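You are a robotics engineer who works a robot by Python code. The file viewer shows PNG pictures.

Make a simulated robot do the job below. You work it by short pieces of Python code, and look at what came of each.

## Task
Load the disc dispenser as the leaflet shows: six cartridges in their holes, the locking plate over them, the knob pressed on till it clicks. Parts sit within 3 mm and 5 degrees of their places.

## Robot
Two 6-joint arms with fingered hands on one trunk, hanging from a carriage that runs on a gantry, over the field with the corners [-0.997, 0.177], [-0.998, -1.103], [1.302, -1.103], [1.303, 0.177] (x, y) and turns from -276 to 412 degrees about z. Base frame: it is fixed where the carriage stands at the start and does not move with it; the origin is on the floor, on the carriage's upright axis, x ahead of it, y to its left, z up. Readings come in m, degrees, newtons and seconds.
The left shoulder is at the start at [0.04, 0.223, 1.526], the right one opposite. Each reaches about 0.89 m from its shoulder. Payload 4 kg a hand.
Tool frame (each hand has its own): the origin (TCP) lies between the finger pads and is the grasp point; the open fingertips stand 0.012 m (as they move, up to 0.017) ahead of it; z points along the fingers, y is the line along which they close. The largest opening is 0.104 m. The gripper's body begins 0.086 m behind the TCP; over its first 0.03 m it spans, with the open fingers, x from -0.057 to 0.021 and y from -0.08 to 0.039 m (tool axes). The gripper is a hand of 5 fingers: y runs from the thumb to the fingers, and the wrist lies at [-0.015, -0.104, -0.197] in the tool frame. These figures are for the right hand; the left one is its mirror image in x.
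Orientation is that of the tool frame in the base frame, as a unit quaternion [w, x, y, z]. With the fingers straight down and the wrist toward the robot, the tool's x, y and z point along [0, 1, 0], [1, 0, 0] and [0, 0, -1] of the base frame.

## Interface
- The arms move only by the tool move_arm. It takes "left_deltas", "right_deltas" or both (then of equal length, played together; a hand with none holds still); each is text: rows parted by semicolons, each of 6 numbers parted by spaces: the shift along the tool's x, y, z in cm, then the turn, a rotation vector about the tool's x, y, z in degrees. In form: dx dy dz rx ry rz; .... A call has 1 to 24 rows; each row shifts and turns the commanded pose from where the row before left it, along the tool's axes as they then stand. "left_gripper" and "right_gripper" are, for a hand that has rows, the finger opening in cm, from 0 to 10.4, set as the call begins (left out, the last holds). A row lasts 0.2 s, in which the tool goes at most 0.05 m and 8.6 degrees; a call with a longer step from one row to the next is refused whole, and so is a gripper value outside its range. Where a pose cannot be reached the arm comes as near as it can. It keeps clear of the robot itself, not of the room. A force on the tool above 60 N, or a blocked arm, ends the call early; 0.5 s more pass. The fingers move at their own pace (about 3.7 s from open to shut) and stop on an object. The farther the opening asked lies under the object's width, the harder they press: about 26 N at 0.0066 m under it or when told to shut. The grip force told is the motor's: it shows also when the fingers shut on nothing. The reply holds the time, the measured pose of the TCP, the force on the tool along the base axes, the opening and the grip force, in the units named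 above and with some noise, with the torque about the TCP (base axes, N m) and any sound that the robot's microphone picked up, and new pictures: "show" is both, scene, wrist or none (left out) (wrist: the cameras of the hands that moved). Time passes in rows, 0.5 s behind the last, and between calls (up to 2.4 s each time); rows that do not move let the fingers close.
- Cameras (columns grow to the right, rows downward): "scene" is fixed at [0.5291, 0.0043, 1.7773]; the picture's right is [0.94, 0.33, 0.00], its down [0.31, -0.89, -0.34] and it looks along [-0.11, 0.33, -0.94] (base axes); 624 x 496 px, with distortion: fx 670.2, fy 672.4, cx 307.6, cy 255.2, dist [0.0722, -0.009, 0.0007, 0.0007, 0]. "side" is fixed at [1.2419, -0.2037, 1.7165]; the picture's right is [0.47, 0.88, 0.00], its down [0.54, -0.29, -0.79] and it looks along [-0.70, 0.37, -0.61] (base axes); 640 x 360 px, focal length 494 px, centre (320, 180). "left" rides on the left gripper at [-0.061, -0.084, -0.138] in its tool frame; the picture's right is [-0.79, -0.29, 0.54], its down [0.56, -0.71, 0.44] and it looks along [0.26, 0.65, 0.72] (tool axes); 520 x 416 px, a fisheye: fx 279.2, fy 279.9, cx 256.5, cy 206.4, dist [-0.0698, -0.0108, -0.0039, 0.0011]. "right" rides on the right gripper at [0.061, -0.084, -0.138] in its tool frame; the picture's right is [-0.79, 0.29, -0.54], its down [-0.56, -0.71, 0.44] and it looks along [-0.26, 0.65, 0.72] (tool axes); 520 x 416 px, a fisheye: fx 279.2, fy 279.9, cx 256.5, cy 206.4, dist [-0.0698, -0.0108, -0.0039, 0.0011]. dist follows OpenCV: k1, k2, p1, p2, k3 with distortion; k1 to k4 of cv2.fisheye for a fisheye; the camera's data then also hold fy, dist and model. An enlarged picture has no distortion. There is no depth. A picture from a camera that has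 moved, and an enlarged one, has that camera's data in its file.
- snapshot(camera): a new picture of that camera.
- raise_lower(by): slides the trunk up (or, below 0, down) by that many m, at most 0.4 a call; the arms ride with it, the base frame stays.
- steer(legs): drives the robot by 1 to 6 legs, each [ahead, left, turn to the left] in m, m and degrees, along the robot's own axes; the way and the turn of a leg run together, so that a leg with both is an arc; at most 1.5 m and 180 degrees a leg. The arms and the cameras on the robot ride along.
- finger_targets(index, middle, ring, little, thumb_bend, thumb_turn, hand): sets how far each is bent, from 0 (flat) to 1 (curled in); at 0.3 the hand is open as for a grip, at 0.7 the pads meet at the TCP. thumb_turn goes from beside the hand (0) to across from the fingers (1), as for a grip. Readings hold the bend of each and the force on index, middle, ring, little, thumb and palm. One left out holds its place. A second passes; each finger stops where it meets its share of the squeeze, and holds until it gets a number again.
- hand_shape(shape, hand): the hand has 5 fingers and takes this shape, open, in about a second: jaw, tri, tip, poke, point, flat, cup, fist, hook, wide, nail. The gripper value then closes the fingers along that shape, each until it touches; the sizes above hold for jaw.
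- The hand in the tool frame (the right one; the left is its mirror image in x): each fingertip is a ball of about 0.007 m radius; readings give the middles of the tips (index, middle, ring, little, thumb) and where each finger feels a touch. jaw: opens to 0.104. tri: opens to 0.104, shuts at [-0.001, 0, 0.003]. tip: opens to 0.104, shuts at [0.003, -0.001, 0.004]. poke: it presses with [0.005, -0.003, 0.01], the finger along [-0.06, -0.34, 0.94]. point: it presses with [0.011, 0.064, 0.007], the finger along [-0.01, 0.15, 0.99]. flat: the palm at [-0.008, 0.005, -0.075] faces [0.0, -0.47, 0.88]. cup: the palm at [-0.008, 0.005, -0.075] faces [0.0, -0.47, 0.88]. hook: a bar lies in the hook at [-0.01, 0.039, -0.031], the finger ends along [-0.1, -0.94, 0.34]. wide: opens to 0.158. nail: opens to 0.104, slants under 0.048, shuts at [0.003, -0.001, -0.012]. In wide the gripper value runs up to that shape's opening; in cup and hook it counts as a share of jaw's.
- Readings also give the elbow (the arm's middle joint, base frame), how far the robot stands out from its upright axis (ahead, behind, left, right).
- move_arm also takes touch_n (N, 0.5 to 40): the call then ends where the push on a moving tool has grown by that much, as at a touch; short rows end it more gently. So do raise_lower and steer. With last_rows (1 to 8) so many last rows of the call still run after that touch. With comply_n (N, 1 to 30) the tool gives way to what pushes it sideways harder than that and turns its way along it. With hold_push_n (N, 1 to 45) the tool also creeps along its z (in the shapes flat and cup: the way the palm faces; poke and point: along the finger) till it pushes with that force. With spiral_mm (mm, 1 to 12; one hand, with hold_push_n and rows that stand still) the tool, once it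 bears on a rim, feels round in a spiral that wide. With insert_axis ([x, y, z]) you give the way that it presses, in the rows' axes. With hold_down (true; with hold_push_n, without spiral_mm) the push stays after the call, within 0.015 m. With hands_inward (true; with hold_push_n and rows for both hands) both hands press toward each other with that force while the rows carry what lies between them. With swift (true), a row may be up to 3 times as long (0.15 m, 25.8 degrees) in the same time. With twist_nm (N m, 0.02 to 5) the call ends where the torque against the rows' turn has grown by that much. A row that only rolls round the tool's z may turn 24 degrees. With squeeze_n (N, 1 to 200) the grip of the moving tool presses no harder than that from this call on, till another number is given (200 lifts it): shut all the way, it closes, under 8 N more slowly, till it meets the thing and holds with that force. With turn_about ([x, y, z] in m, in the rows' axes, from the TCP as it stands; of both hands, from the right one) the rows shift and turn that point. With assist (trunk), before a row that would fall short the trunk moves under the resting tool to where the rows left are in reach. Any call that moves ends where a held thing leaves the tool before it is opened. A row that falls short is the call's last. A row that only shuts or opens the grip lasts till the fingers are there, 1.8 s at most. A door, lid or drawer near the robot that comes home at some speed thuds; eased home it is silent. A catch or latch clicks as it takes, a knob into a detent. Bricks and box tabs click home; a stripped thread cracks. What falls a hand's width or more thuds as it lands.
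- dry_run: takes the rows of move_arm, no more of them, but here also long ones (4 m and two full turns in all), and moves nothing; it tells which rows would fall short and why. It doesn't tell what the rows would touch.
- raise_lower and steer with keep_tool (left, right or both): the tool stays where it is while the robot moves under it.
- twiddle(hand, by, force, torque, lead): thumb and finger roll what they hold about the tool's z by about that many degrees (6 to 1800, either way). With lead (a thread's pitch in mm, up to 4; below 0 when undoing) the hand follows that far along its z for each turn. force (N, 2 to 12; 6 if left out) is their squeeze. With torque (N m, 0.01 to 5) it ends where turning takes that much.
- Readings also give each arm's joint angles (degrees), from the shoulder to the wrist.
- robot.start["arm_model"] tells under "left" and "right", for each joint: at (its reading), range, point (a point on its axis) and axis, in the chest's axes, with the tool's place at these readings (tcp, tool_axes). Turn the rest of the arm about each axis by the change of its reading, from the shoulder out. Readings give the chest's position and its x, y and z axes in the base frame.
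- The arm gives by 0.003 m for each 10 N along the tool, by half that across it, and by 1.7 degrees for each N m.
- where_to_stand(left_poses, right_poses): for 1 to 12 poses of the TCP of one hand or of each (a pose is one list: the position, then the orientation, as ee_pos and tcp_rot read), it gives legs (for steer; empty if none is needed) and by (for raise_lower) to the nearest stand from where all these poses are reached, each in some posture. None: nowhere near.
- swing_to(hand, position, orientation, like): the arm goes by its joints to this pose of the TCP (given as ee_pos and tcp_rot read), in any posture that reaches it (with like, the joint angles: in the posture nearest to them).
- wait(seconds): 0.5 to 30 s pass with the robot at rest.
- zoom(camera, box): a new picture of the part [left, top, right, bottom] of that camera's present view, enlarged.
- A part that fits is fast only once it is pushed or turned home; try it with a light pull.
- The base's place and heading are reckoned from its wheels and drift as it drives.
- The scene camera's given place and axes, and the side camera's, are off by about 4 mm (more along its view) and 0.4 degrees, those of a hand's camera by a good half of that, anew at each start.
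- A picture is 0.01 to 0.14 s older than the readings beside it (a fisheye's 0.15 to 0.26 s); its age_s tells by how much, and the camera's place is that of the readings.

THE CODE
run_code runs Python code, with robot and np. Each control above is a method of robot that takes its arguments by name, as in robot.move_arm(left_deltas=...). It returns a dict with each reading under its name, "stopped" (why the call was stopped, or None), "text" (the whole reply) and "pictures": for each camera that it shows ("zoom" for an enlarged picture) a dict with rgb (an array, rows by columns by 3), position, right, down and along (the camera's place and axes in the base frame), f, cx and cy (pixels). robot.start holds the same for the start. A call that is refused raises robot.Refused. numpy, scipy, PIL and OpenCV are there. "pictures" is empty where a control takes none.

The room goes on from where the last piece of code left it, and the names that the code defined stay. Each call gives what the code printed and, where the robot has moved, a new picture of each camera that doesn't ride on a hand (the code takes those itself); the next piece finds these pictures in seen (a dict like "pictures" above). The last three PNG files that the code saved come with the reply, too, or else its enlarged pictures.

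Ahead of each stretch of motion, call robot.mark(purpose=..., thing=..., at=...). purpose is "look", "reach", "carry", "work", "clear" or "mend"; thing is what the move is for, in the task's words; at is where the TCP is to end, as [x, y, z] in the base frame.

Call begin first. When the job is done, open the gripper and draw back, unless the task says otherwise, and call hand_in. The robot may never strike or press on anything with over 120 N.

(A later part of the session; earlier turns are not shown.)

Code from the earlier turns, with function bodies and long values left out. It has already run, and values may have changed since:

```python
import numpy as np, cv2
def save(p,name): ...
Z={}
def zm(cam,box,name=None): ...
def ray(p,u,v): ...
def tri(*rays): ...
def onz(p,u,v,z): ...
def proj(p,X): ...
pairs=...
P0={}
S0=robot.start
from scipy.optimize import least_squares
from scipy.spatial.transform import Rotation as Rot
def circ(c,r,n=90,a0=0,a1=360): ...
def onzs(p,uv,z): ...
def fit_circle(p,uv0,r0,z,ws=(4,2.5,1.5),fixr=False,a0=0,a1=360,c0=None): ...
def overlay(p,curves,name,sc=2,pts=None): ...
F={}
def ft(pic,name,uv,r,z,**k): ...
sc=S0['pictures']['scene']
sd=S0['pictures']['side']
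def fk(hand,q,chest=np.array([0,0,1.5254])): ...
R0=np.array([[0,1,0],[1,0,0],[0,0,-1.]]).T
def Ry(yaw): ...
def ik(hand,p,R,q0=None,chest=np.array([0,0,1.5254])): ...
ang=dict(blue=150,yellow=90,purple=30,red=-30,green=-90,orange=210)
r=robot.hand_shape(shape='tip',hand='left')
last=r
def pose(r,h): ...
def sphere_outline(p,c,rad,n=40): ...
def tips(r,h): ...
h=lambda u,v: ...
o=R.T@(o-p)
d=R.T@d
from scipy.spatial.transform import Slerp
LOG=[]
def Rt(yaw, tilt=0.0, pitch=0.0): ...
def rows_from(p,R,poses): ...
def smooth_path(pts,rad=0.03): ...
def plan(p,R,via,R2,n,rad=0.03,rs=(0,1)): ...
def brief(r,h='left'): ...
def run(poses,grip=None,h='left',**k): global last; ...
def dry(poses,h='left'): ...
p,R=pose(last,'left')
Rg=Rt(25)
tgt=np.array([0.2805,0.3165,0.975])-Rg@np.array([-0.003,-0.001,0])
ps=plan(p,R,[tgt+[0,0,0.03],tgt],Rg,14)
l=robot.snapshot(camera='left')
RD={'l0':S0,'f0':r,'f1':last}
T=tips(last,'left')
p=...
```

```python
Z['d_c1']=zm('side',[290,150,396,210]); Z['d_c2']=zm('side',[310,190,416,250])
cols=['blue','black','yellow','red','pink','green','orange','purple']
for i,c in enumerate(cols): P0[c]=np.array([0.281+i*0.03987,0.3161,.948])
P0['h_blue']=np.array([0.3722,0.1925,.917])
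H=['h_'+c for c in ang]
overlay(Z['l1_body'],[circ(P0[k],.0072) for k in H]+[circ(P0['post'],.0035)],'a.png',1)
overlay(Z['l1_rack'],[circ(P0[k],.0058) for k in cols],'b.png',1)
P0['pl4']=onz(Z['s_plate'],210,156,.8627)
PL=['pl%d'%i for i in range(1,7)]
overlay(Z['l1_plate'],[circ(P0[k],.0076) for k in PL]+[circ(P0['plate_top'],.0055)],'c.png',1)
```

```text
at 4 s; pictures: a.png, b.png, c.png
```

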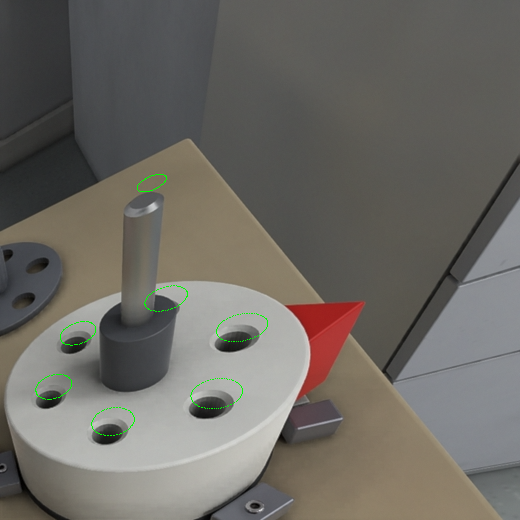

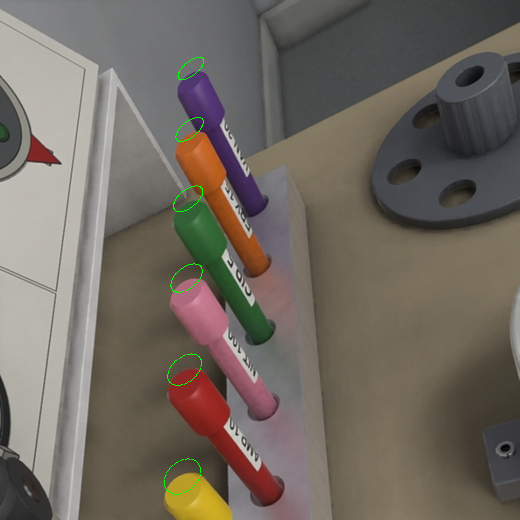

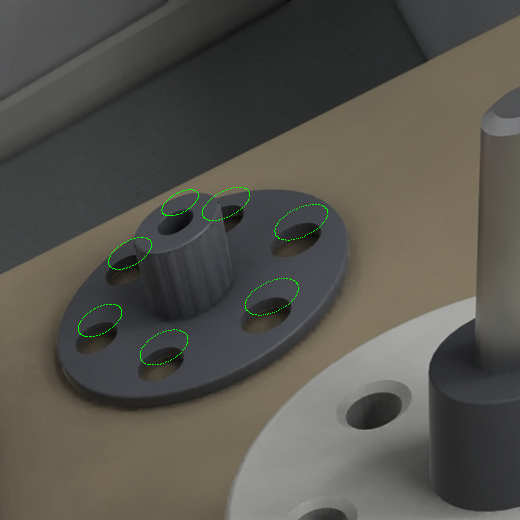

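```python
OBS=[]  # (pic, name, uv, sigma_px)
def add(pic,name,uv,s=0.5): OBS.append((pic,name,np.array(uv,float),s))
def fa(pic,name,uv,r,z,ws=(2.5,1.5),s=0.5,fixr=False):
    o=ft(pic,name,uv,r,z,ws=ws,fixr=fixr); add(pic,name,o['uv'],s)
for (pic,n),o in list(F.items()):
    if n in('body',): continue
    add(pic,n,o['uv'],0.8 if (n in cols or n=='collar' or (pic=='l0_body' and n in('h_green','h_orange'))) else 0.4)
for n,uv in dict(h_green=(238,336),h_orange=(212,403),h_blue=(109,431),h_yellow=(50,395),h_purple=(74,341)).items(): fa('l1_body',n,uv,.0072,.913,s=.6,fixr=True)
fa('l1_body','post',(144,201),.0035,.990,ws=(1.5,1),s=.6,fixr=True)
for n,uv in dict(pl6=(296,239),pl5=(266,314),pl4=(161,364),pl3=(97,337)).items(): fa('l1_plate',n,uv,.0076,.859,s=.7)
fa('l1_plate','plate_top',(176,222),.0055,.886,s=.7)
for n,uv in dict(pl1=(416,352),pl2=(446,217),pl3=(343,121),pl4=(210,156),pl5=(178,290),pl6=(281,389)).items(): fa('s_plate',n,uv,.0076,.8627)
fa('s_plate','plate_top',(326,229),.0055,.890)
for n,uv in dict(pl1=(294,244),pl2=(365,209),pl3=(356,146),pl5=(211,151),pl6=(217,214)).items(): fa('d_plate',n,uv,.0076,.8627)
fa('d_plate','plate_top',(290,130),.0055,.890)
for n,uv in dict(pl6=(274,219),pl5=(286,288),pl4=(208,346),pl3=(125,332),pl2=(118,266)).items(): fa('l0_plate',n,uv,.0076,.859,s=.7)
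fa('l0_plate','plate_top',(180,232),.0055,.886,s=.7)
fa('l_f1','blue',h(604,609),.0058,.944); fa('l_f1','black',h(610,243),.0058,.944,s=.8)
for n,uv in dict(yellow=(181,492),red=(184,383),pink=(186,292),green=(188,211),orange=(189,142),purple=(191,80)).items(): fa('l1_rack',n,uv,.0058,.944,s=1.,fixr=True)
for pic,ns in [('d_c1',cols[:6]),('d_c2',cols[5:])]:
    for n in ns: fa(pic,n,proj(Z[pic],P0[n])[0]+[-2,-1],.0058,.948,s=.8)
# finger joint caps (free points per pose) and fingertip balls
for n,obs in [('iP0',[('s_f0',(991,686)),('d_f0',(497,479)),('l_f0',(524,249))]),('iD0',[('s_f0',(1066,822)),('d_f0',(513,592)),('l_f0',(673,351))]),
              ('iD1',[('s_f1',(897,548)),('d_f1',(684,447)),('l_f1',(410,124))]),('tI1',[('s_f1',(326,513)),('d_f1',(484,315)),('l_f1',(523,750))]),('tM1',[('s_f1',(200,413)),('d_f1',(447,181)),('l_f1',(311,722))])]:
    for a,uv in obs: add(a,n,h(*uv),1.0)
FIX={}
T0=tips(RD['f0'],'left'); T1=tips(RD['f1'],'left')
FIX.update(it0=(T0[0],'0'),tt0=(T0[4],'0'),it1=(T1[0],'1'),tt1=(T1[4],'1'))
for pic,n,uv in [('d_f0','it0',(550,662)),('d_f0','tt0',(322,415)),('s_f0','it0',(1128,848)),('s_f0','tt0',(162,459)),('l_f0','it0',(693,447)),
                 ('d_f1','it1',(674,475)),('d_f1','tt1',(544,389)),('s_f1','it1',(829,537)),('s_f1','tt1',(444,507)),('l_f1','it1',(440,301)),('l_f1','tt1',(517,741))]: add(pic,n,h(*uv),1.5)
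HP={'0':pose(S0,'left'),'1':pose(RD['f1'],'left')}
PICPOSE={'l0_body':'0','l0_plate':'0','l0_knob':'0','l_f0':'0','l_f1':'1','l1_body':'1','l1_plate':'1','l1_rack':'1','l1_knob':'1'}
def corr(p,c,hp=None,hc=None):
    q=dict(p); M=np.array([p['right'],p['down'],p['along']],float).T
    U,_,Vt=np.linalg.svd(M); M=U@Vt
    pos=np.array(p['position'])+M@c[:3]; M=M@Rot.from_rotvec(c[3:6]).as_matrix()
    if hp is not None:
        D=Rot.from_rotvec(hc[3:]).as_matrix(); pos=hp[0]+hc[:3]+D@(pos-hp[0]); M=D@M
    q['position']=pos; q['right'],q['down'],q['along']=M.T; return q
def BA(sp=0.0005,sr=0.08,verbose=True):
    global CAL,PT,HC
    names=sorted({n for _,n,_,_ in OBS if n not in FIX}); hk=sorted(HP)
    X0=[tri(*[ray(Z[p],*uv) for p,n,uv,_ in OBS if n==nm])[0] for nm in names]
    x0=np.r_[np.zeros(18+6*len(hk)),np.ravel(X0)]
    pics=sorted({o[0] for o in OBS})
    def unpack(x): return dict(s=x[:6],d=x[6:12],l=x[12:18]),{k:x[18+6*i:24+6*i] for i,k in enumerate(hk)},dict(zip(names,x[18+6*len(hk):].reshape(-1,3)))
    def res(x,lab=None):
        cal,hc,pt=unpack(x); out=[]
        for n,(X,k) in FIX.items(): pt[n]=HP[k][0]+hc[k][:3]+Rot.from_rotvec(hc[k][3:]).apply(X-HP[k][0])
        for pic in pics:
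            q=corr(Z[pic],cal[pic[0]],*((HP[PICPOSE[pic]],hc[PICPOSE[pic]]) if pic[0]=='l' else ()))
            ob=[o for o in OBS if o[0]==pic]
            e=(proj(q,np.array([pt[o[1]] for o in ob]))-np.array([o[2] for o in ob]))/np.array([o[3] for o in ob])[:,None]; out.append(e.ravel())
            if lab is not None: lab+= [(pic,o[1],ee) for o,ee in zip(ob,e)]
        d=np.radians
        out+=[cal['s']/np.r_[.003,.003,.005,[d(.3)]*3],cal['d']/np.r_[.003,.003,.005,[d(.3)]*3],cal['l']/np.r_[.002,.002,.003,[d(.2)]*3]]
        out+=[hc[k]/np.r_[[sp]*3,[d(sr)]*3] for k in hk]
        for grp in (H,PL,cols):
            z=np.array([pt[n][2] for n in grp]); out.append((z-z.mean())/0.0001)
        out.append((np.mean([pt[n] for n in H],0)-pt['post'])[:2]/0.0001)
        return np.concatenate(out)
    o=least_squares(res,x0,x_scale=1e-3,loss='soft_l1',f_scale=2); CAL,HC,PT=unpack(o.x)
    lab=[]; res(o.x,lab)
    if verbose:
        print('cost',o.cost,len(o.fun),len(x0)); print([(a,b,e.round(1)) for a,b,e in lab if abs(e).max()>2])
        for k,v in list(CAL.items())+list(HC.items()): print(k,(v[:3]*1e3).round(2),np.degrees(v[3:]).round(3))
        cov=np.sqrt(np.diag(np.linalg.inv(o.jac.T@o.jac)))[18+6*len(hk):].reshape(-1,3)
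        for (n,v),s in zip(PT.items(),cov): print(n,v,(s*1e3).round(2))
BA()
```

```text
l1_body h_green [0.3994 0.1454 0.913 ] r 7.20 [233.3 337.9] 87 0.08
l1_body h_orange [0.3708 0.1618 0.913 ] r 7.20 [207.6 403.9] 63 0.07
l1_body h_blue [0.3708 0.1948 0.913 ] r 7.20 [106.4 431. ] 80 0.05
l1_body h_yellow [0.3994 0.2113 0.913 ] r 7.20 [ 47.8 396.4] 83 0.07
l1_body h_purple [0.428  0.1949 0.913 ] r 7.20 [ 73. 342.] 85 0.06
l1_body post [0.4004 0.1779 0.99  ] r 3.50 [143.3 199.9] 81 0.04
l1_plate pl6 [0.5663 0.1901 0.859 ] r 7.41 [294.8 239.7] 90 0.04
l1_plate pl5 [0.5368 0.2043 0.859 ] r 7.43 [264.7 315. ] 85 0.02
l1_plate pl4 [0.5344 0.237  0.859 ] r 7.41 [160.  363.8] 90 0.04
l1_plate pl3 [0.5616 0.2554 0.859 ] r 7.41 [ 95.7 337.7] 90 0.01
l1_plate plate_top [0.5648 0.2227 0.886 ] r 5.38 [175. 222.] 90 0.05
s_plate pl1 [0.5967 0.2061 0.8627] r 7.49 [417.  352.2] 84 0.02
s_plate pl2 [0.5943 0.2389 0.8627] r 7.48 [446.4 217.4] 82 0.02
s_plate pl3 [0.5647 0.2532 0.8627] r 7.48 [343.2 121.1] 84 0.02
s_plate pl4 [0.5375 0.2347 0.8627] r 7.48 [210.5 156.6] 87 0.02
s_plate pl5 [0.5399 0.2019 0.8627] r 7.48 [178.5 289.8] 83 0.02
s_plate pl6 [0.5695 0.1876 0.8627] r 7.48 [281.8 389.2] 84 0.03
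s_plate plate_top [0.5671 0.2204 0.89  ] r 5.47 [325.7 228.6] 90 0.02
d_plate pl1 [0.5965 0.2056 0.8627] r 7.42 [294.2 243.8] 90 0.04
d_plate pl2 [0.5939 0.2384 0.8627] r 7.43 [364.6 209. ] 90 0.05
d_plate pl3 [0.5644 0.2526 0.8627] r 7.46 [356.3 146.3] 89 0.04
d_plate pl5 [0.5398 0.2014 0.8627] r 7.43 [211.7 150.8] 90 0.04
d_plate pl6 [0.5694 0.1871 0.8627] r 7.44 [216.8 213.7] 90 0.04
d_plate plate_top [0.5665 0.22   0.89  ] r 5.41 [289.3 129.6] 90 0.04
l0_plate pl6 [0.5696 0.19   0.859 ] r 7.46 [272.2 219.1] 90 0.04
l0_plate pl5 [0.5399 0.2044 0.859 ] r 7.46 [284.9 287.8] 90 0.04
l0_plate pl4 [0.5375 0.2372 0.859 ] r 7.47 [207.4 346. ] 90 0.04
l0_plate pl3 [0.5649 0.2556 0.859 ] r 7.45 [124.8 331.9] 90 0.04
l0_plate pl2 [0.5946 0.2413 0.859 ] r 7.46 [117.9 265.8] 90 0.05
l0_plate plate_top [0.5677 0.2226 0.886 ] r 5.39 [179.2 231.4] 90 0.04
l_f1 blue [0.2789 0.3177 0.944 ] r 5.79 [300.7 304.3] 81 0.03
l_f1 black [0.3188 0.3178 0.944 ] r 5.74 [304.2 120.1] 66 0.04
l1_rack yellow [0.3588 0.318  0.944 ] r 5.80 [182.3 490.5] 85 0.04
l1_rack red [0.3987 0.3181 0.944 ] r 5.80 [184.1 383.8] 79 0.07
l1_rack pink [0.4387 0.3182 0.944 ] r 5.80 [185.8 291.9] 82 0.04
l1_rack green [0.4786 0.3182 0.944 ] r 5.80 [187.3 212.6] 81 0.08
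l1_rack orange [0.5187 0.3183 0.944 ] r 5.80 [188.5 142.9] 80 0.09
l1_rack purple [0.5588 0.3185 0.944 ] r 5.80 [189.5  81.6] 81 0.08
d_c1 blue [0.2801 0.3152 0.948 ] r 5.75 [197.   49.1] 87 0.06
d_c1 black [0.3199 0.3153 0.948 ] r 5.70 [239.9  95. ] 84 0.07
d_c1 yellow [0.3598 0.3153 0.948 ] r 5.76 [284.6 143.1] 86 0.07
d_c1 red [0.3997 0.3154 0.948 ] r 5.75 [331.5 193.2] 83 0.06
d_c1 pink [0.4394 0.3155 0.948 ] r 5.80 [380.2 245.5] 84 0.08
d_c1 green [0.4794 0.3155 0.948 ] r 5.74 [431.5 300.4] 86 0.05
d_c2 green [0.4794 0.3155 0.948 ] r 5.74 [311.5  60.4] 84 0.06
d_c2 orange [0.5192 0.3156 0.948 ] r 5.79 [365.1 117.8] 85 0.06
d_c2 purple [0.559  0.3157 0.948 ] r 5.74 [421.4 178. ] 86 0.06
cost 28.550609378026728 262 114
[('d_f1', 'it1', array([ 0.9, -2.3])), ('l0_body', 'h_orange', array([-2.6, -0.1])), ('s_f1', 'tM1', array([-0.9, -2.3])), ('s_f1', 'it1', array([ 0.7, -2. ]))]
s [-1.04 -1.33  3.48] [-0.075 -0.041 -0.   ]
d [ 1.29 -0.79  0.2 ] [-0.136 -0.02   0.118]
l [ 0.57 -0.14 -0.8 ] [-0.157  0.115  0.023]
0 [-0.36 -0.2   0.04] [-0.019  0.083 -0.01 ]
1 [ 0.41  0.13 -0.04] [ 0.039 -0.049 -0.005]
black [0.3186 0.3171 0.9436] [0.45 0.45 0.55]
blue [0.2787 0.317  0.9436] [0.45 0.45 0.55]
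collar [0.3986 0.1774 0.9427] [0.55 0.57 0.65]
green [0.4783 0.3174 0.9436] [0.56 0.53 0.55]
h_blue [0.37   0.1939 0.9132] [0.51 0.53 0.61]
h_green [0.3987 0.1445 0.9132] [0.57 0.6  0.61]
h_orange [0.3701 0.1609 0.9132] [0.54 0.57 0.61]
h_purple [0.4271 0.194  0.9132] [0.55 0.56 0.61]
h_red [0.4272 0.161  0.9132] [0.58 0.6  0.61]
h_yellow [0.3986 0.2104 0.9132] [0.51 0.52 0.6 ]
iD0 [0.389  0.3535 1.1285] [0.47 0.45 0.52]
iD1 [0.3131 0.3162 0.984 ] [0.45 0.45 0.56]
iP0 [0.3816 0.353  1.1522] [0.48 0.45 0.52]
orange [0.5181 0.3176 0.9436] [0.63 0.58 0.56]
pink [0.4384 0.3172 0.9436] [0.52 0.5  0.56]
pl1 [0.5949 0.2073 0.8572] [0.79 0.74 0.71]
pl2 [0.5925 0.2401 0.8572] [0.77 0.72 0.71]
pl3 [0.5628 0.2545 0.8572] [0.72 0.67 0.71]
pl4 [0.5355 0.2359 0.8572] [0.68 0.65 0.71]
pl5 [0.538  0.2031 0.8572] [0.7  0.68 0.71]
pl6 [0.5676 0.1888 0.8572] [0.75 0.72 0.71]
plate_top [0.5652 0.2216 0.885 ] [0.72 0.68 0.68]
post [0.3986 0.1774 0.9911] [0.53 0.54 0.52]
purple [0.5581 0.3175 0.9436] [0.69 0.62 0.56]
red [0.3984 0.3173 0.9436] [0.48 0.46 0.55]
tI1 [0.2556 0.2977 0.9909] [0.46 0.48 0.6 ]
tM1 [0.2504 0.2916 1.0245] [0.46 0.49 0.57]
yellow [0.3586 0.3171 0.9437] [0.46 0.46 0.55]
at 4 s; pictures: none, as the robot has not moved
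```

```python
PIN=np.array([-0.0037,-0.0002,0.0035])
def hold(n): 
    p,R=pose(last,'left'); return [(p,R)]*n
p,R=pose(last,'left'); Rg=Rt(25)
g=PT['blue']-HC['1'][:3]-[0,0,0.008]-Rg@PIN
robot.mark(purpose='reach',thing='blue cartridge',at=g.tolist())
run(plan(p,R,[g+[0,0,.02],g],Rg,5,rad=.01),grip=2.3); print(g)
def cp(pic,key=None):
    c=CAL['l' if abs(pic['position'][2]-1.75)>.1 else ('s' if pic['position'][0]<1 else 'd')]
    return corr(pic,c)
def zat(cam,X,w=None):
    base={'scene':sc,'side':sd}.get(cam) or robot.snapshot(camera=cam)['pictures'][cam]
    u,v=proj(base,X)[0]; W,Hh={'scene':(104,83),'side':(106,60),'left':(120,120)}[cam]
    if w: Hh=Hh*w/W; W=w
    hh,ww=base['rgb'].shape[:2]; u=np.clip(u,W/2,ww-W/2); v=np.clip(v,Hh/2,hh-Hh/2)
    return zm(cam,[int(u-W/2),int(v-Hh/2),int(u+W/2),int(v+Hh/2)])
T=tips(last,'left')
pl=zat('left',PT['blue']); Z['l_g0']=pl; RD['g0']=last; overlay(cp(pl),[sphere_outline(pl,t,.007,80) for t in T[[0,4]]]+[circ(PT['blue'],.0058)],'a.png')
ps=zat('scene',PT['blue']); overlay(cp(ps),[sphere_outline(ps,t,.007,80) for t in T[[0,4]]]+[circ(PT['blue'],.0058)],'b.png')
```

```text
t 5.7 stop None p [0.2748 0.3206 0.939 ] yaw/tilt/pitch [24.75 -0.13 -0.22] F [0.4, -0.7, 0.3] T [0.02, 0.0, 0.01] w 0.0214 g 0.1 ff [0.1, 0.0, 0.0, 0.1, 0.1, 0.0]
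   tips [-0.0068, 0.018, 0.0055] [0.0105, -0.0037, -0.0471] [0.0001, -0.0189, 0.0033] q [-33.4, 2.1, 0.0, 108.5, -20.6, -42.9, 37.6] chest [0.0001, 0.0001, 1.5254]
   extra {"left joints allow a turn about the tool's z of": [160.0, -120.0]}
[0.2769 0.3203 0.9392]
at 6 s; pictures: scene, side, a.png, b.png
```

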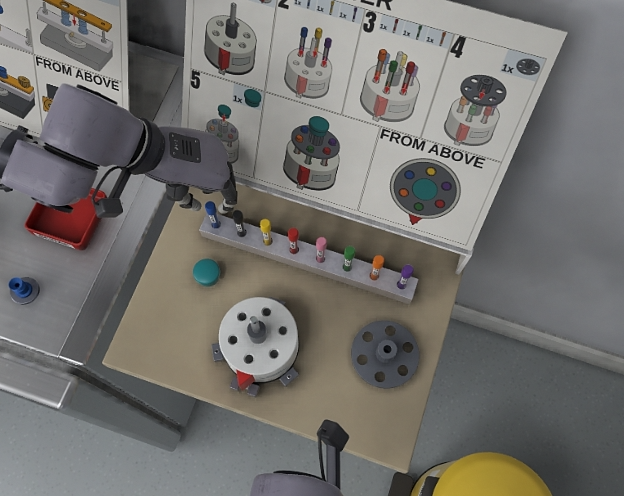

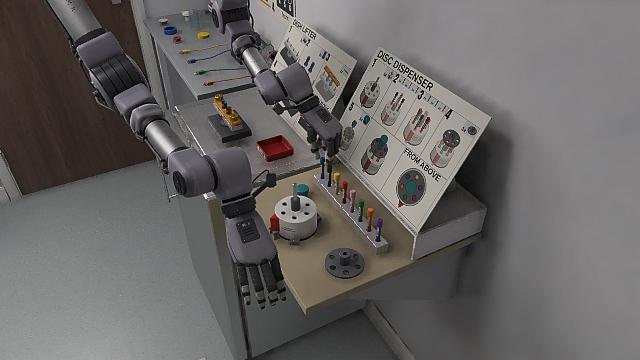

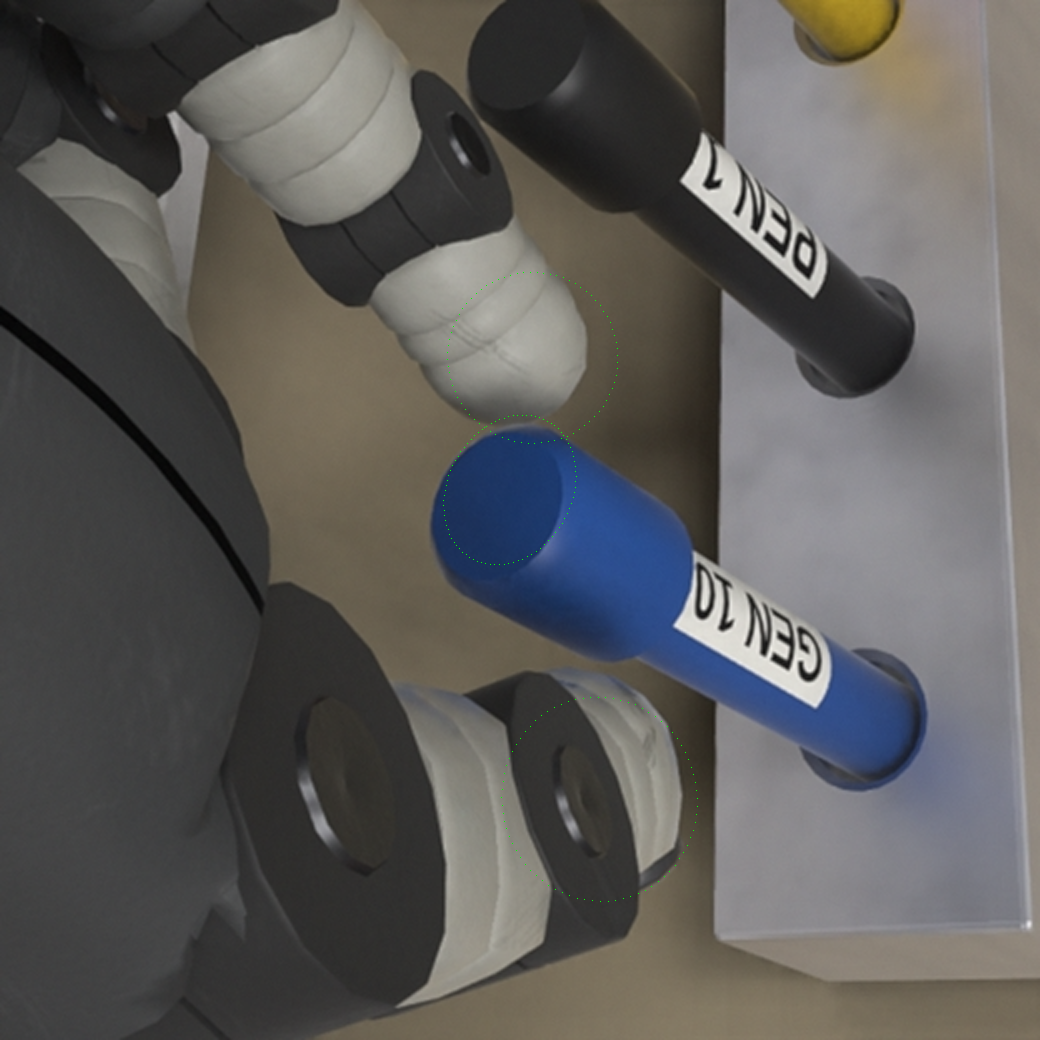

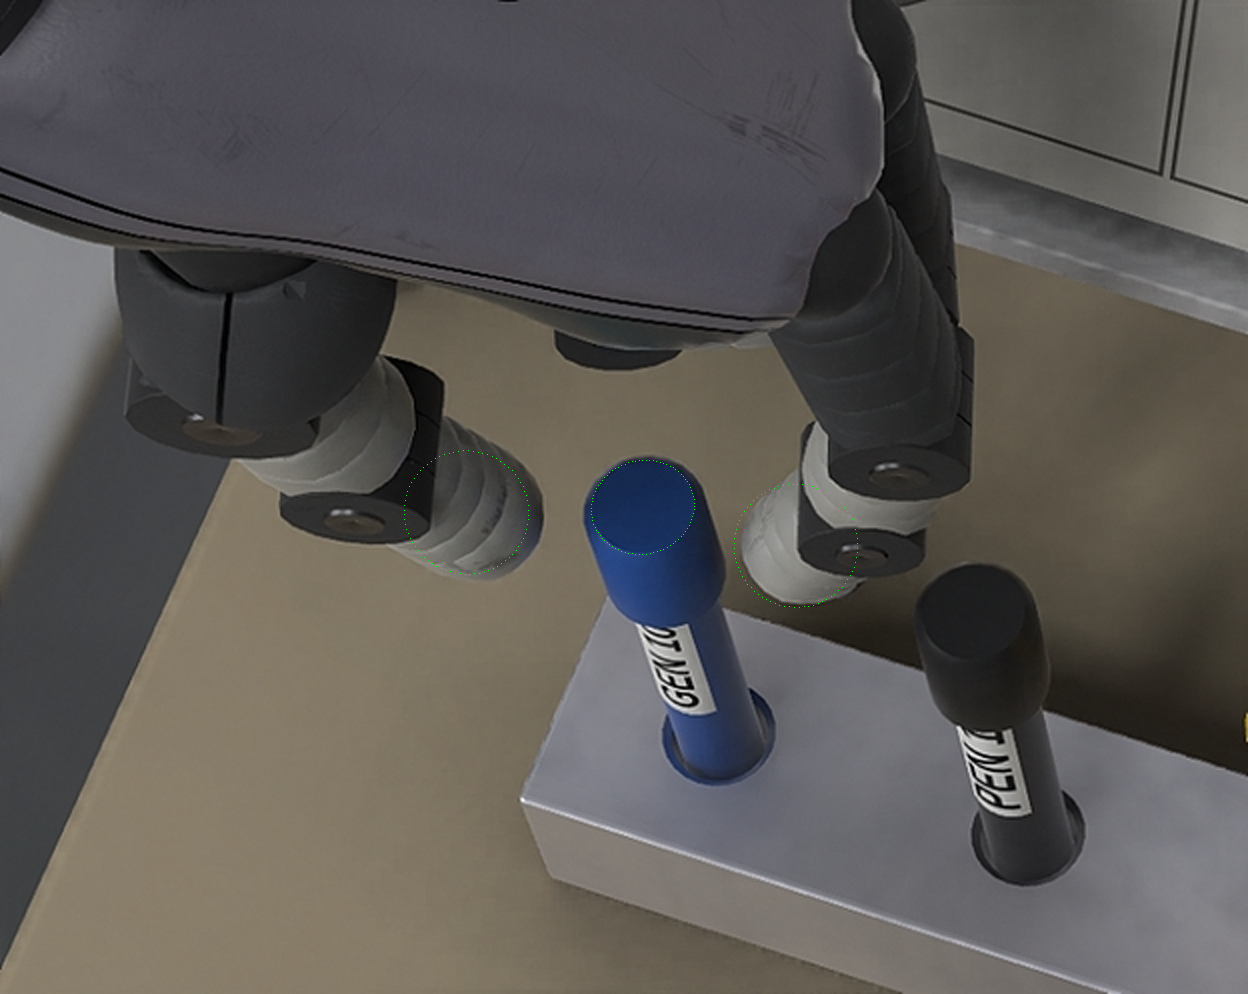

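```python
p,R=pose(last,'left')
run([(p+[0.001,0,0],R)]*4,grip=0,squeeze_n=10)
print(last['text'])
T=tips(last,'left')
pl=zat('left',PT['blue']); overlay(cp(pl),[sphere_outline(pl,t,.007,80) for t in T[[0,4]]]+[circ(PT['blue'],.0058)],'a.png')
ps=zat('scene',PT['blue']); overlay(cp(ps),[sphere_outline(ps,t,.007,80) for t in T[[0,4]]]+[circ(PT['blue'],.0058)],'b.png')
```

```text
t 7.5 stop None p [0.2766 0.322  0.9397] yaw/tilt/pitch [24.75 -0.13 -0.22] F [0.0, -0.5, 0.3] T [-0.02, -0.04, 0.03] w 0.011 g 10.3 ff [8.6, 0.1, 0.0, 0.1, 8.5, 0.0]
   tips [-0.006, 0.0095, 0.004] [0.0099, -0.0039, -0.0566] [0.0007, -0.0121, 0.0016] q [-33.3, 2.2, 0.0, 108.5, -20.4, -43.0, 37.6] chest [0.0001, 0.0002, 1.5254]
   extra {'left_mean force': [0.13, 0.04, 0.05], 'left_touch': [[-0.0057, 0.0053, 0.0035], None, None, None, [-0.0004, -0.0065, 0.0016]], 'right_mean force': [-0.19, -0.34, -0.08], "left joints allow a turn about the tool's z of": [160.0, -120.0]}
time_s: 7.5
left_ee_pos: [0.2766, 0.322, 0.9397]
left_tcp_rot: [0.002, 0.539, 0.842, 0.001]
left_force: [0.0, -0.5, 0.3]
left_mean force: [0.13, 0.04, 0.05]
left_torque: [-0.02, -0.04, 0.03]
left_width: 0.011
left_grip_force: 10.3
left_shape: tip
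left_bend: [0.68, 0.99, 1.0, 1.0, 0.66, 1.0]
left_finger forces: [8.6, 0.1, 0.0, 0.1, 8.5, 0.0]
left_fingertips: [[-0.006, 0.0095, 0.004], [0.0099, -0.0039, -0.0566], [0.0273, -0.0062, -0.0637], [0.0418, -0.0094, -0.0679], [0.0007, -0.0121, 0.0016]]
left_touch: [[-0.0057, 0.0053, 0.0035], -, -, -, [-0.0004, -0.0065, 0.0016]]
left_joint angles: [-33.3, 2.2, 0.0, 108.5, -20.4, -43.0, 37.6]
left_elbow: [-0.1221, 0.2351, 1.2227]
right_ee_pos: [0.6231, 0.0037, 0.9808]
right_tcp_rot: [0.0, 0.707, 0.707, 0.0]
right_force: [-0.2, 0.7, 0.7]
right_mean force: [-0.19, -0.34, -0.08]
right_torque: [0.01, 0.04, 0.02]
right_width: 0.1039
right_grip_force: 0.0
right_shape: jaw
right_bend: [0.3, 0.3, 0.3, 0.3, 0.3, 0.98]
right_finger forces: [0.0, 0.0, 0.0, 0.1, 0.1, 0.0]
right_fingertips: [[0.0104, 0.0582, 0.0036], [-0.0096, 0.0583, 0.0041], [-0.031, 0.0586, 0.0002], [-0.0547, 0.0545, -0.0183], [0.0001, -0.0586, 0.0012]]
right_joint angles: [30.1, -15.6, 0.0, 51.6, 158.4, 46.6, -166.7]
right_elbow: [0.233, -0.1292, 1.2543]
left joints allow a turn about the tool's z of: [160.0, -120.0]
trunk travel left (down, up): [-0.699, 0.101]
robot x, y, heading: [0.0004, -0.0007, 0.2]
stands out: [0.699, 0.185, 0.388, 0.291]
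chest position: [0.0001, 0.0002, 1.5254]
chest axes: [[1.0, 0.0, 0.0], [0.0, 1.0, 0.0], [0.0, 0.0, 1.0]]
at 8 s; pictures: scene, side, a.png, b.png
```

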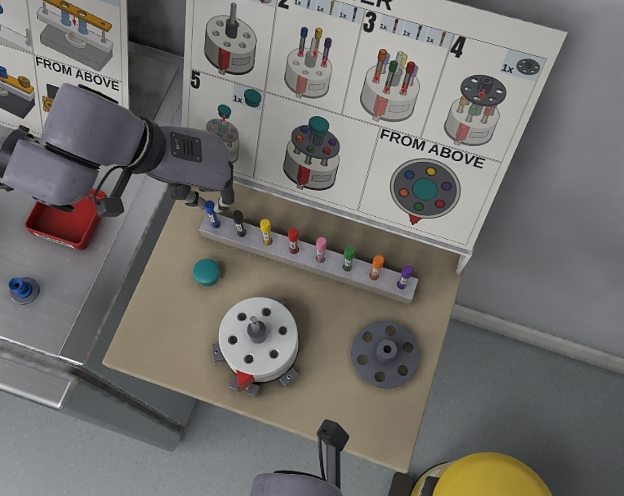

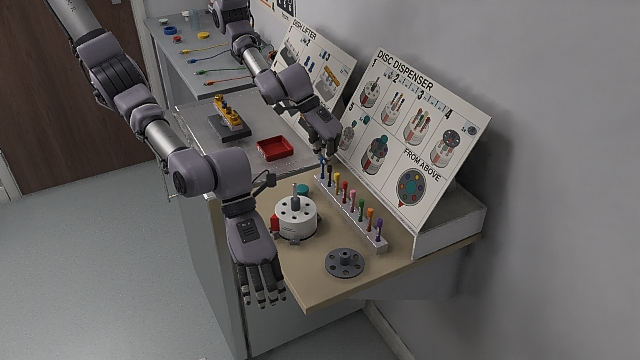

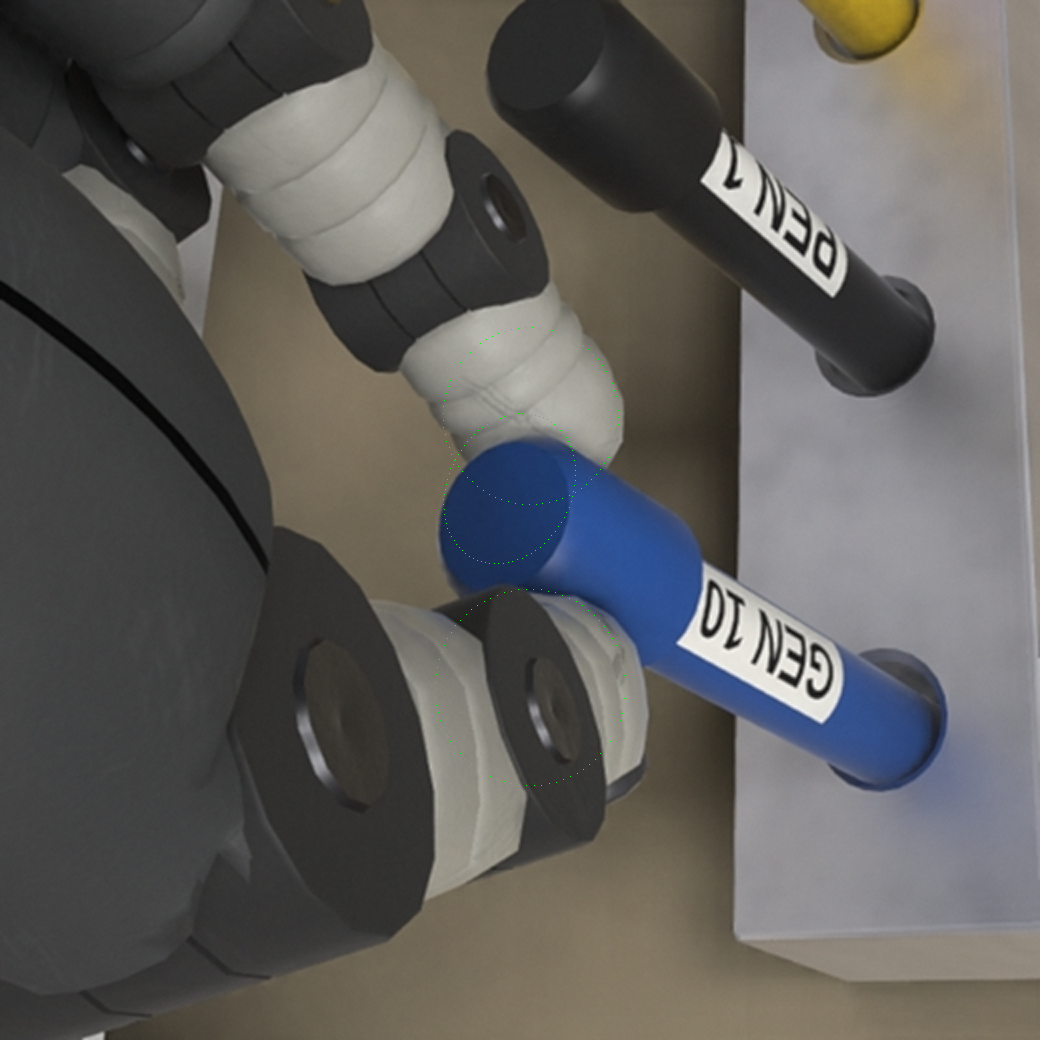

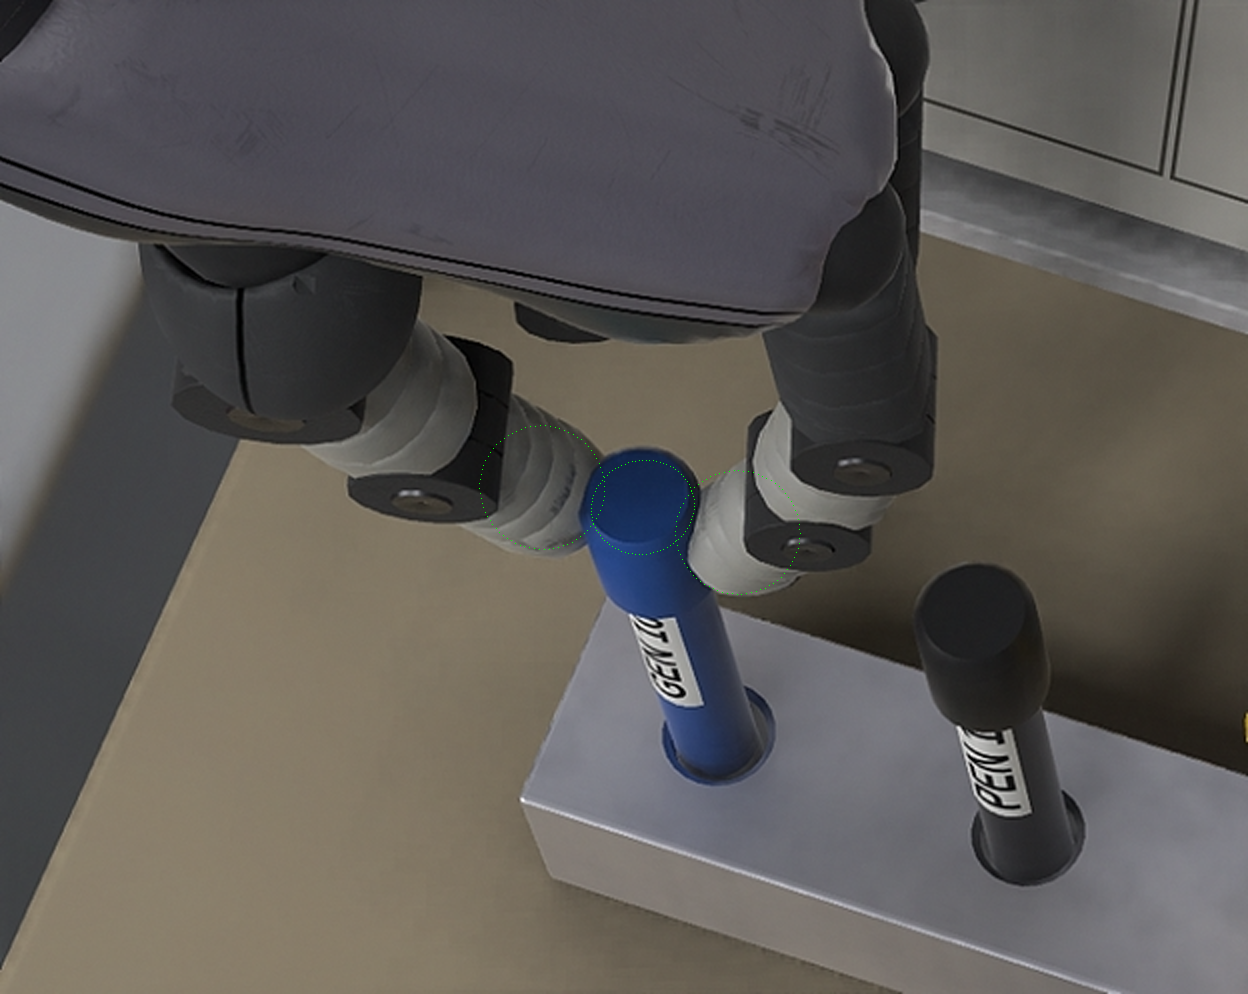

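```python
# track the commanded pose, since readings are noisy
def app(c,a,b):
    return c[0]+c[1]@(a[1].T@(b[0]-a[0])), c[1]@a[1].T@b[1]
CMD=(np.array([0.3357,0.3717,1.1149]),R0)
CMD=app(CMD,pose(RD['f0'],'left'),(tgt,Rt(25))); CMD1=CMD
CMD=app(CMD,pose(RD['f1'],'left'),(g,Rt(25))); CMD2=CMD
pp=pose(RD['g0'],'left'); CMD=app(CMD,pp,(pp[0]+[0.001,0,0],pp[1]))
def ytp(R): return (Rot.from_matrix(R0.T@R).as_euler('ZYX',degrees=True)*[-1,1,1]).round(2)
print(CMD[0],ytp(CMD[1]))
def run(poses,grip=None,**k):
    global last,CMD
    a={'left_deltas':rows_from(*CMD,poses)}
    if grip is not None: a['left_gripper']=grip
    last=robot.move_arm(**a,**k); LOG.append(last); brief(last)
    CMD=(np.array(poses[-1][0]),poses[-1][1])
    m=pose(last,'left'); print('   cmd',CMD[0],ytp(CMD[1]),'meas-cmd mm',((m[0]-CMD[0])*1e3).round(1),'fk-cmd',((fk('left',last['left_joint angles'],np.array(last['chest position']))[0]-CMD[0])*1e3).round(1))
    if last['stopped']: CMD=(m[0],CMD[1]); print('   CMD reset to measured')
    return last
def dry(poses): print(robot.dry_run(left_deltas=rows_from(*CMD,poses))['text'].split('\n')[0])
p,R=CMD
t=p+PT['h_blue']-PT['blue']; t[2]=1.008
ps=plan(p,R,[[p[0],p[1],1.022],t+[0,0,.012],t],R,16,rad=[.05,.03]); dry(ps)
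robot.mark(purpose='carry',thing='blue cartridge',at=[float(t[0]),float(t[1]),0.951])
run(ps)
def look(X,tag,wl=130):
    Z['l_'+tag]=zat('left',X,wl); Z['s_'+tag]=zat('scene',X); Z['d_'+tag]=zat('side',X); RD[tag]=last
    for c in 'lsd': save(Z[c+'_'+tag],c+'_v.png')
look(PT['h_blue']+[0.01,-0.005,.025],'b1',170)
```

```text
[0.2767 0.3212 0.9395] [25.09  0.13 -0.22]
left hand would fall short: row 9, 10, 11, 12, 13, 14, 15 (row 9: the arm would meet the robot's body; short by 0.015 m and 0.0 degrees; another posture of the arm reaches the last pose; with assist the robot looks for a place from which the rows are in reach)
t 9.7 stop None p [0.3075 0.2799 1.022 ] yaw/tilt/pitch [24.75 -0.13 -0.22] F [0.2, 0.5, 0.0] T [-0.04, 0.01, -0.02] w 0.0109 g 9.5 ff [8.6, 0.0, 0.0, 0.0, 8.7, 0.0]
   tips [-0.006, 0.0095, 0.004] [0.0102, -0.0032, -0.0583] [0.0007, -0.0121, 0.0016] q [-28.7, -9.9, 0.0, 122.9, -22.2, -58.9, 22.8] chest [0.0001, 0.0003, 1.5254]
   extra {'left_touch': [[-0.0048, 0.0063, 0.0039], None, None, None, [-0.0019, -0.0077, 0.0012]], 'left hand out of reach, approached as far as the arm can': "row 9 (row 9: the arm would meet the robot's body; short by 0.014 m and 0.0 degrees)", "left joints allow a turn about the tool's z of": [140.0, 0.0]}
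   cmd [0.3681 0.1982 1.008 ] [25.09  0.13 -0.22] meas-cmd mm [-60.6  81.7  14. ] fk-cmd [-59.8  81.1  13.8]
at 10 s; pictures: scene, side, l_v.png, s_v.png, d_v.png
```

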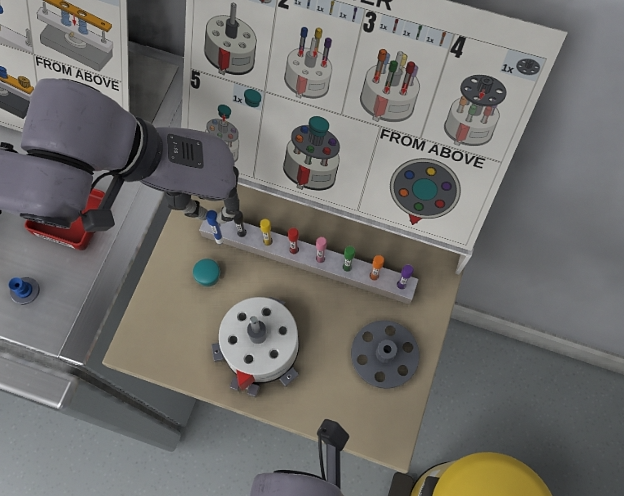

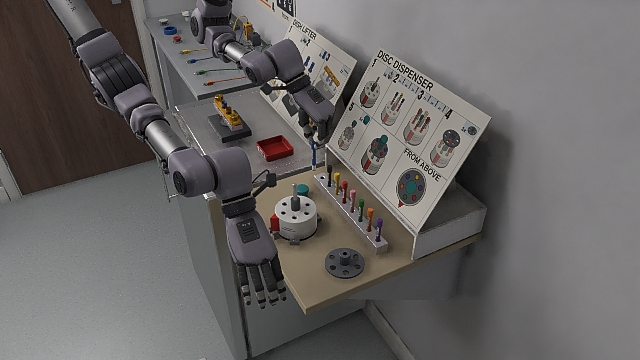

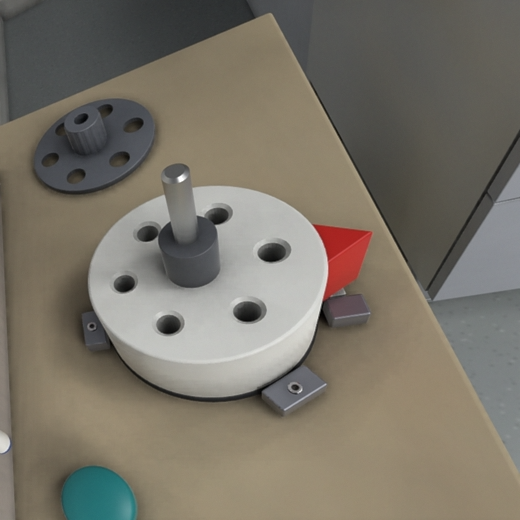

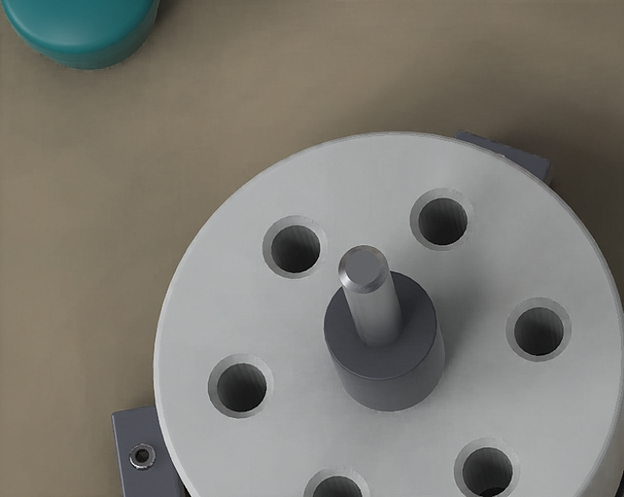

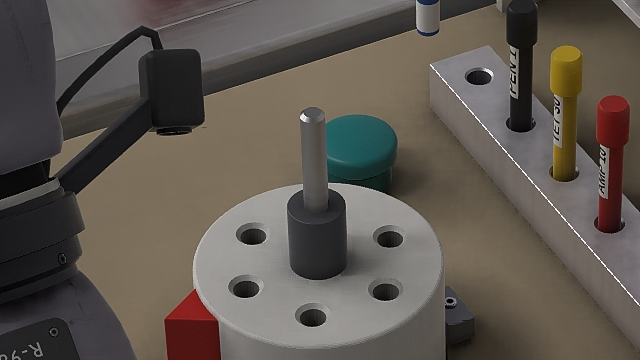

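```python
p1,R1=HP['1']
for n in ['iD1','tI1','tM1']: print(n,R1.T@(PT[n]-p1))
X,e=tri(ray(cp(Z['s_f1']),*h(940,463)),ray(cp(Z['d_f1']),*h(705,370))); print('iP1',R1.T@(X-p1),e)
X,e=tri(ray(cp(Z['s_f1']),*h(626,328)),ray(cp(Z['d_f1']),*h(641,289))); print('mD1',R1.T@(X-p1),e)
o,d=ray(cp(Z['l_f1']),*h(108,104)); o=R1.T@(o-p1); d=R1.T@d; print('mid PIP',o+d*(0.0005-o[0])/d[0])
print(RD['f1']['left_fingertips'],RD['f1']['left_bend'])
rr=robot.snapshot(camera='right')['pictures']['right']
l0=dict(l['pictures']['left']); l0.update({k:Z['l0_body'][k] for k in ('position','right','down','along')})
print('cabinet corner',tri(ray(rr,165,325),ray(l0,446,54)))
for z in (.8,.9,1.0): print(onz(rr,165,325,z),onz(rr,344,45,z))
print('floor',onz(rr,213,228,0),onz(l0,324,112,0), 'bin',tri(ray(rr,140,232),ray(sc,495,500)))
save(zm('right',[80,150,400,416]),'a.png')
Z['l_c1']=zat('left',np.array([.31,.277,.98]),130); Z['d_cc1']=zat('side',np.array([.31,.277,.985])); Z['s_cc1']=zat('scene',np.array([.31,.277,.985]))
save(Z['l_c1'],'b.png'); save(Z['d_cc1'],'c.png')
```

```text
iD1 [-0.0169  0.0288 -0.0103]
tI1 [-0.0095 -0.0312 -0.0169]
tM1 [-0.0129 -0.0386 -0.0505]
iP1 [-0.019   0.0358 -0.0348] [0.0001 0.0001]
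mD1 [ 0.0014  0.0037 -0.0321] [0.0002 0.0002]
mid PIP [ 0.0005  0.0315 -0.0317]
[[-0.0076, 0.0203, 0.0034], [0.0105, -0.0037, -0.0471], [0.026, -0.0072, -0.0548], [0.0419, -0.0097, -0.0625], [-0.0005, -0.0217, 0.0033]] [0.6, 0.93, 0.95, 0.96, 0.6, 1.0]
cabinet corner (array([0.5445, 0.0195, 0.9844]), array([0.0247, 0.0247]))
[ 0.5953 -0.0018  0.8   ] [ 2.5589 -0.2003  0.8   ]
[0.5777 0.0187 0.9   ] [ 1.9234 -0.1173  0.9   ]
[0.5601 0.0392 1.    ] [ 1.288  -0.0343  1.    ]
floor [ 1.2687 -0.1717  0.    ] [1.7344 0.0397 0.    ] bin (array([0.8529, 0.1108, 0.4234]), array([0.0176, 0.0176]))
at 10 s; pictures: a.png, b.png, c.png
```

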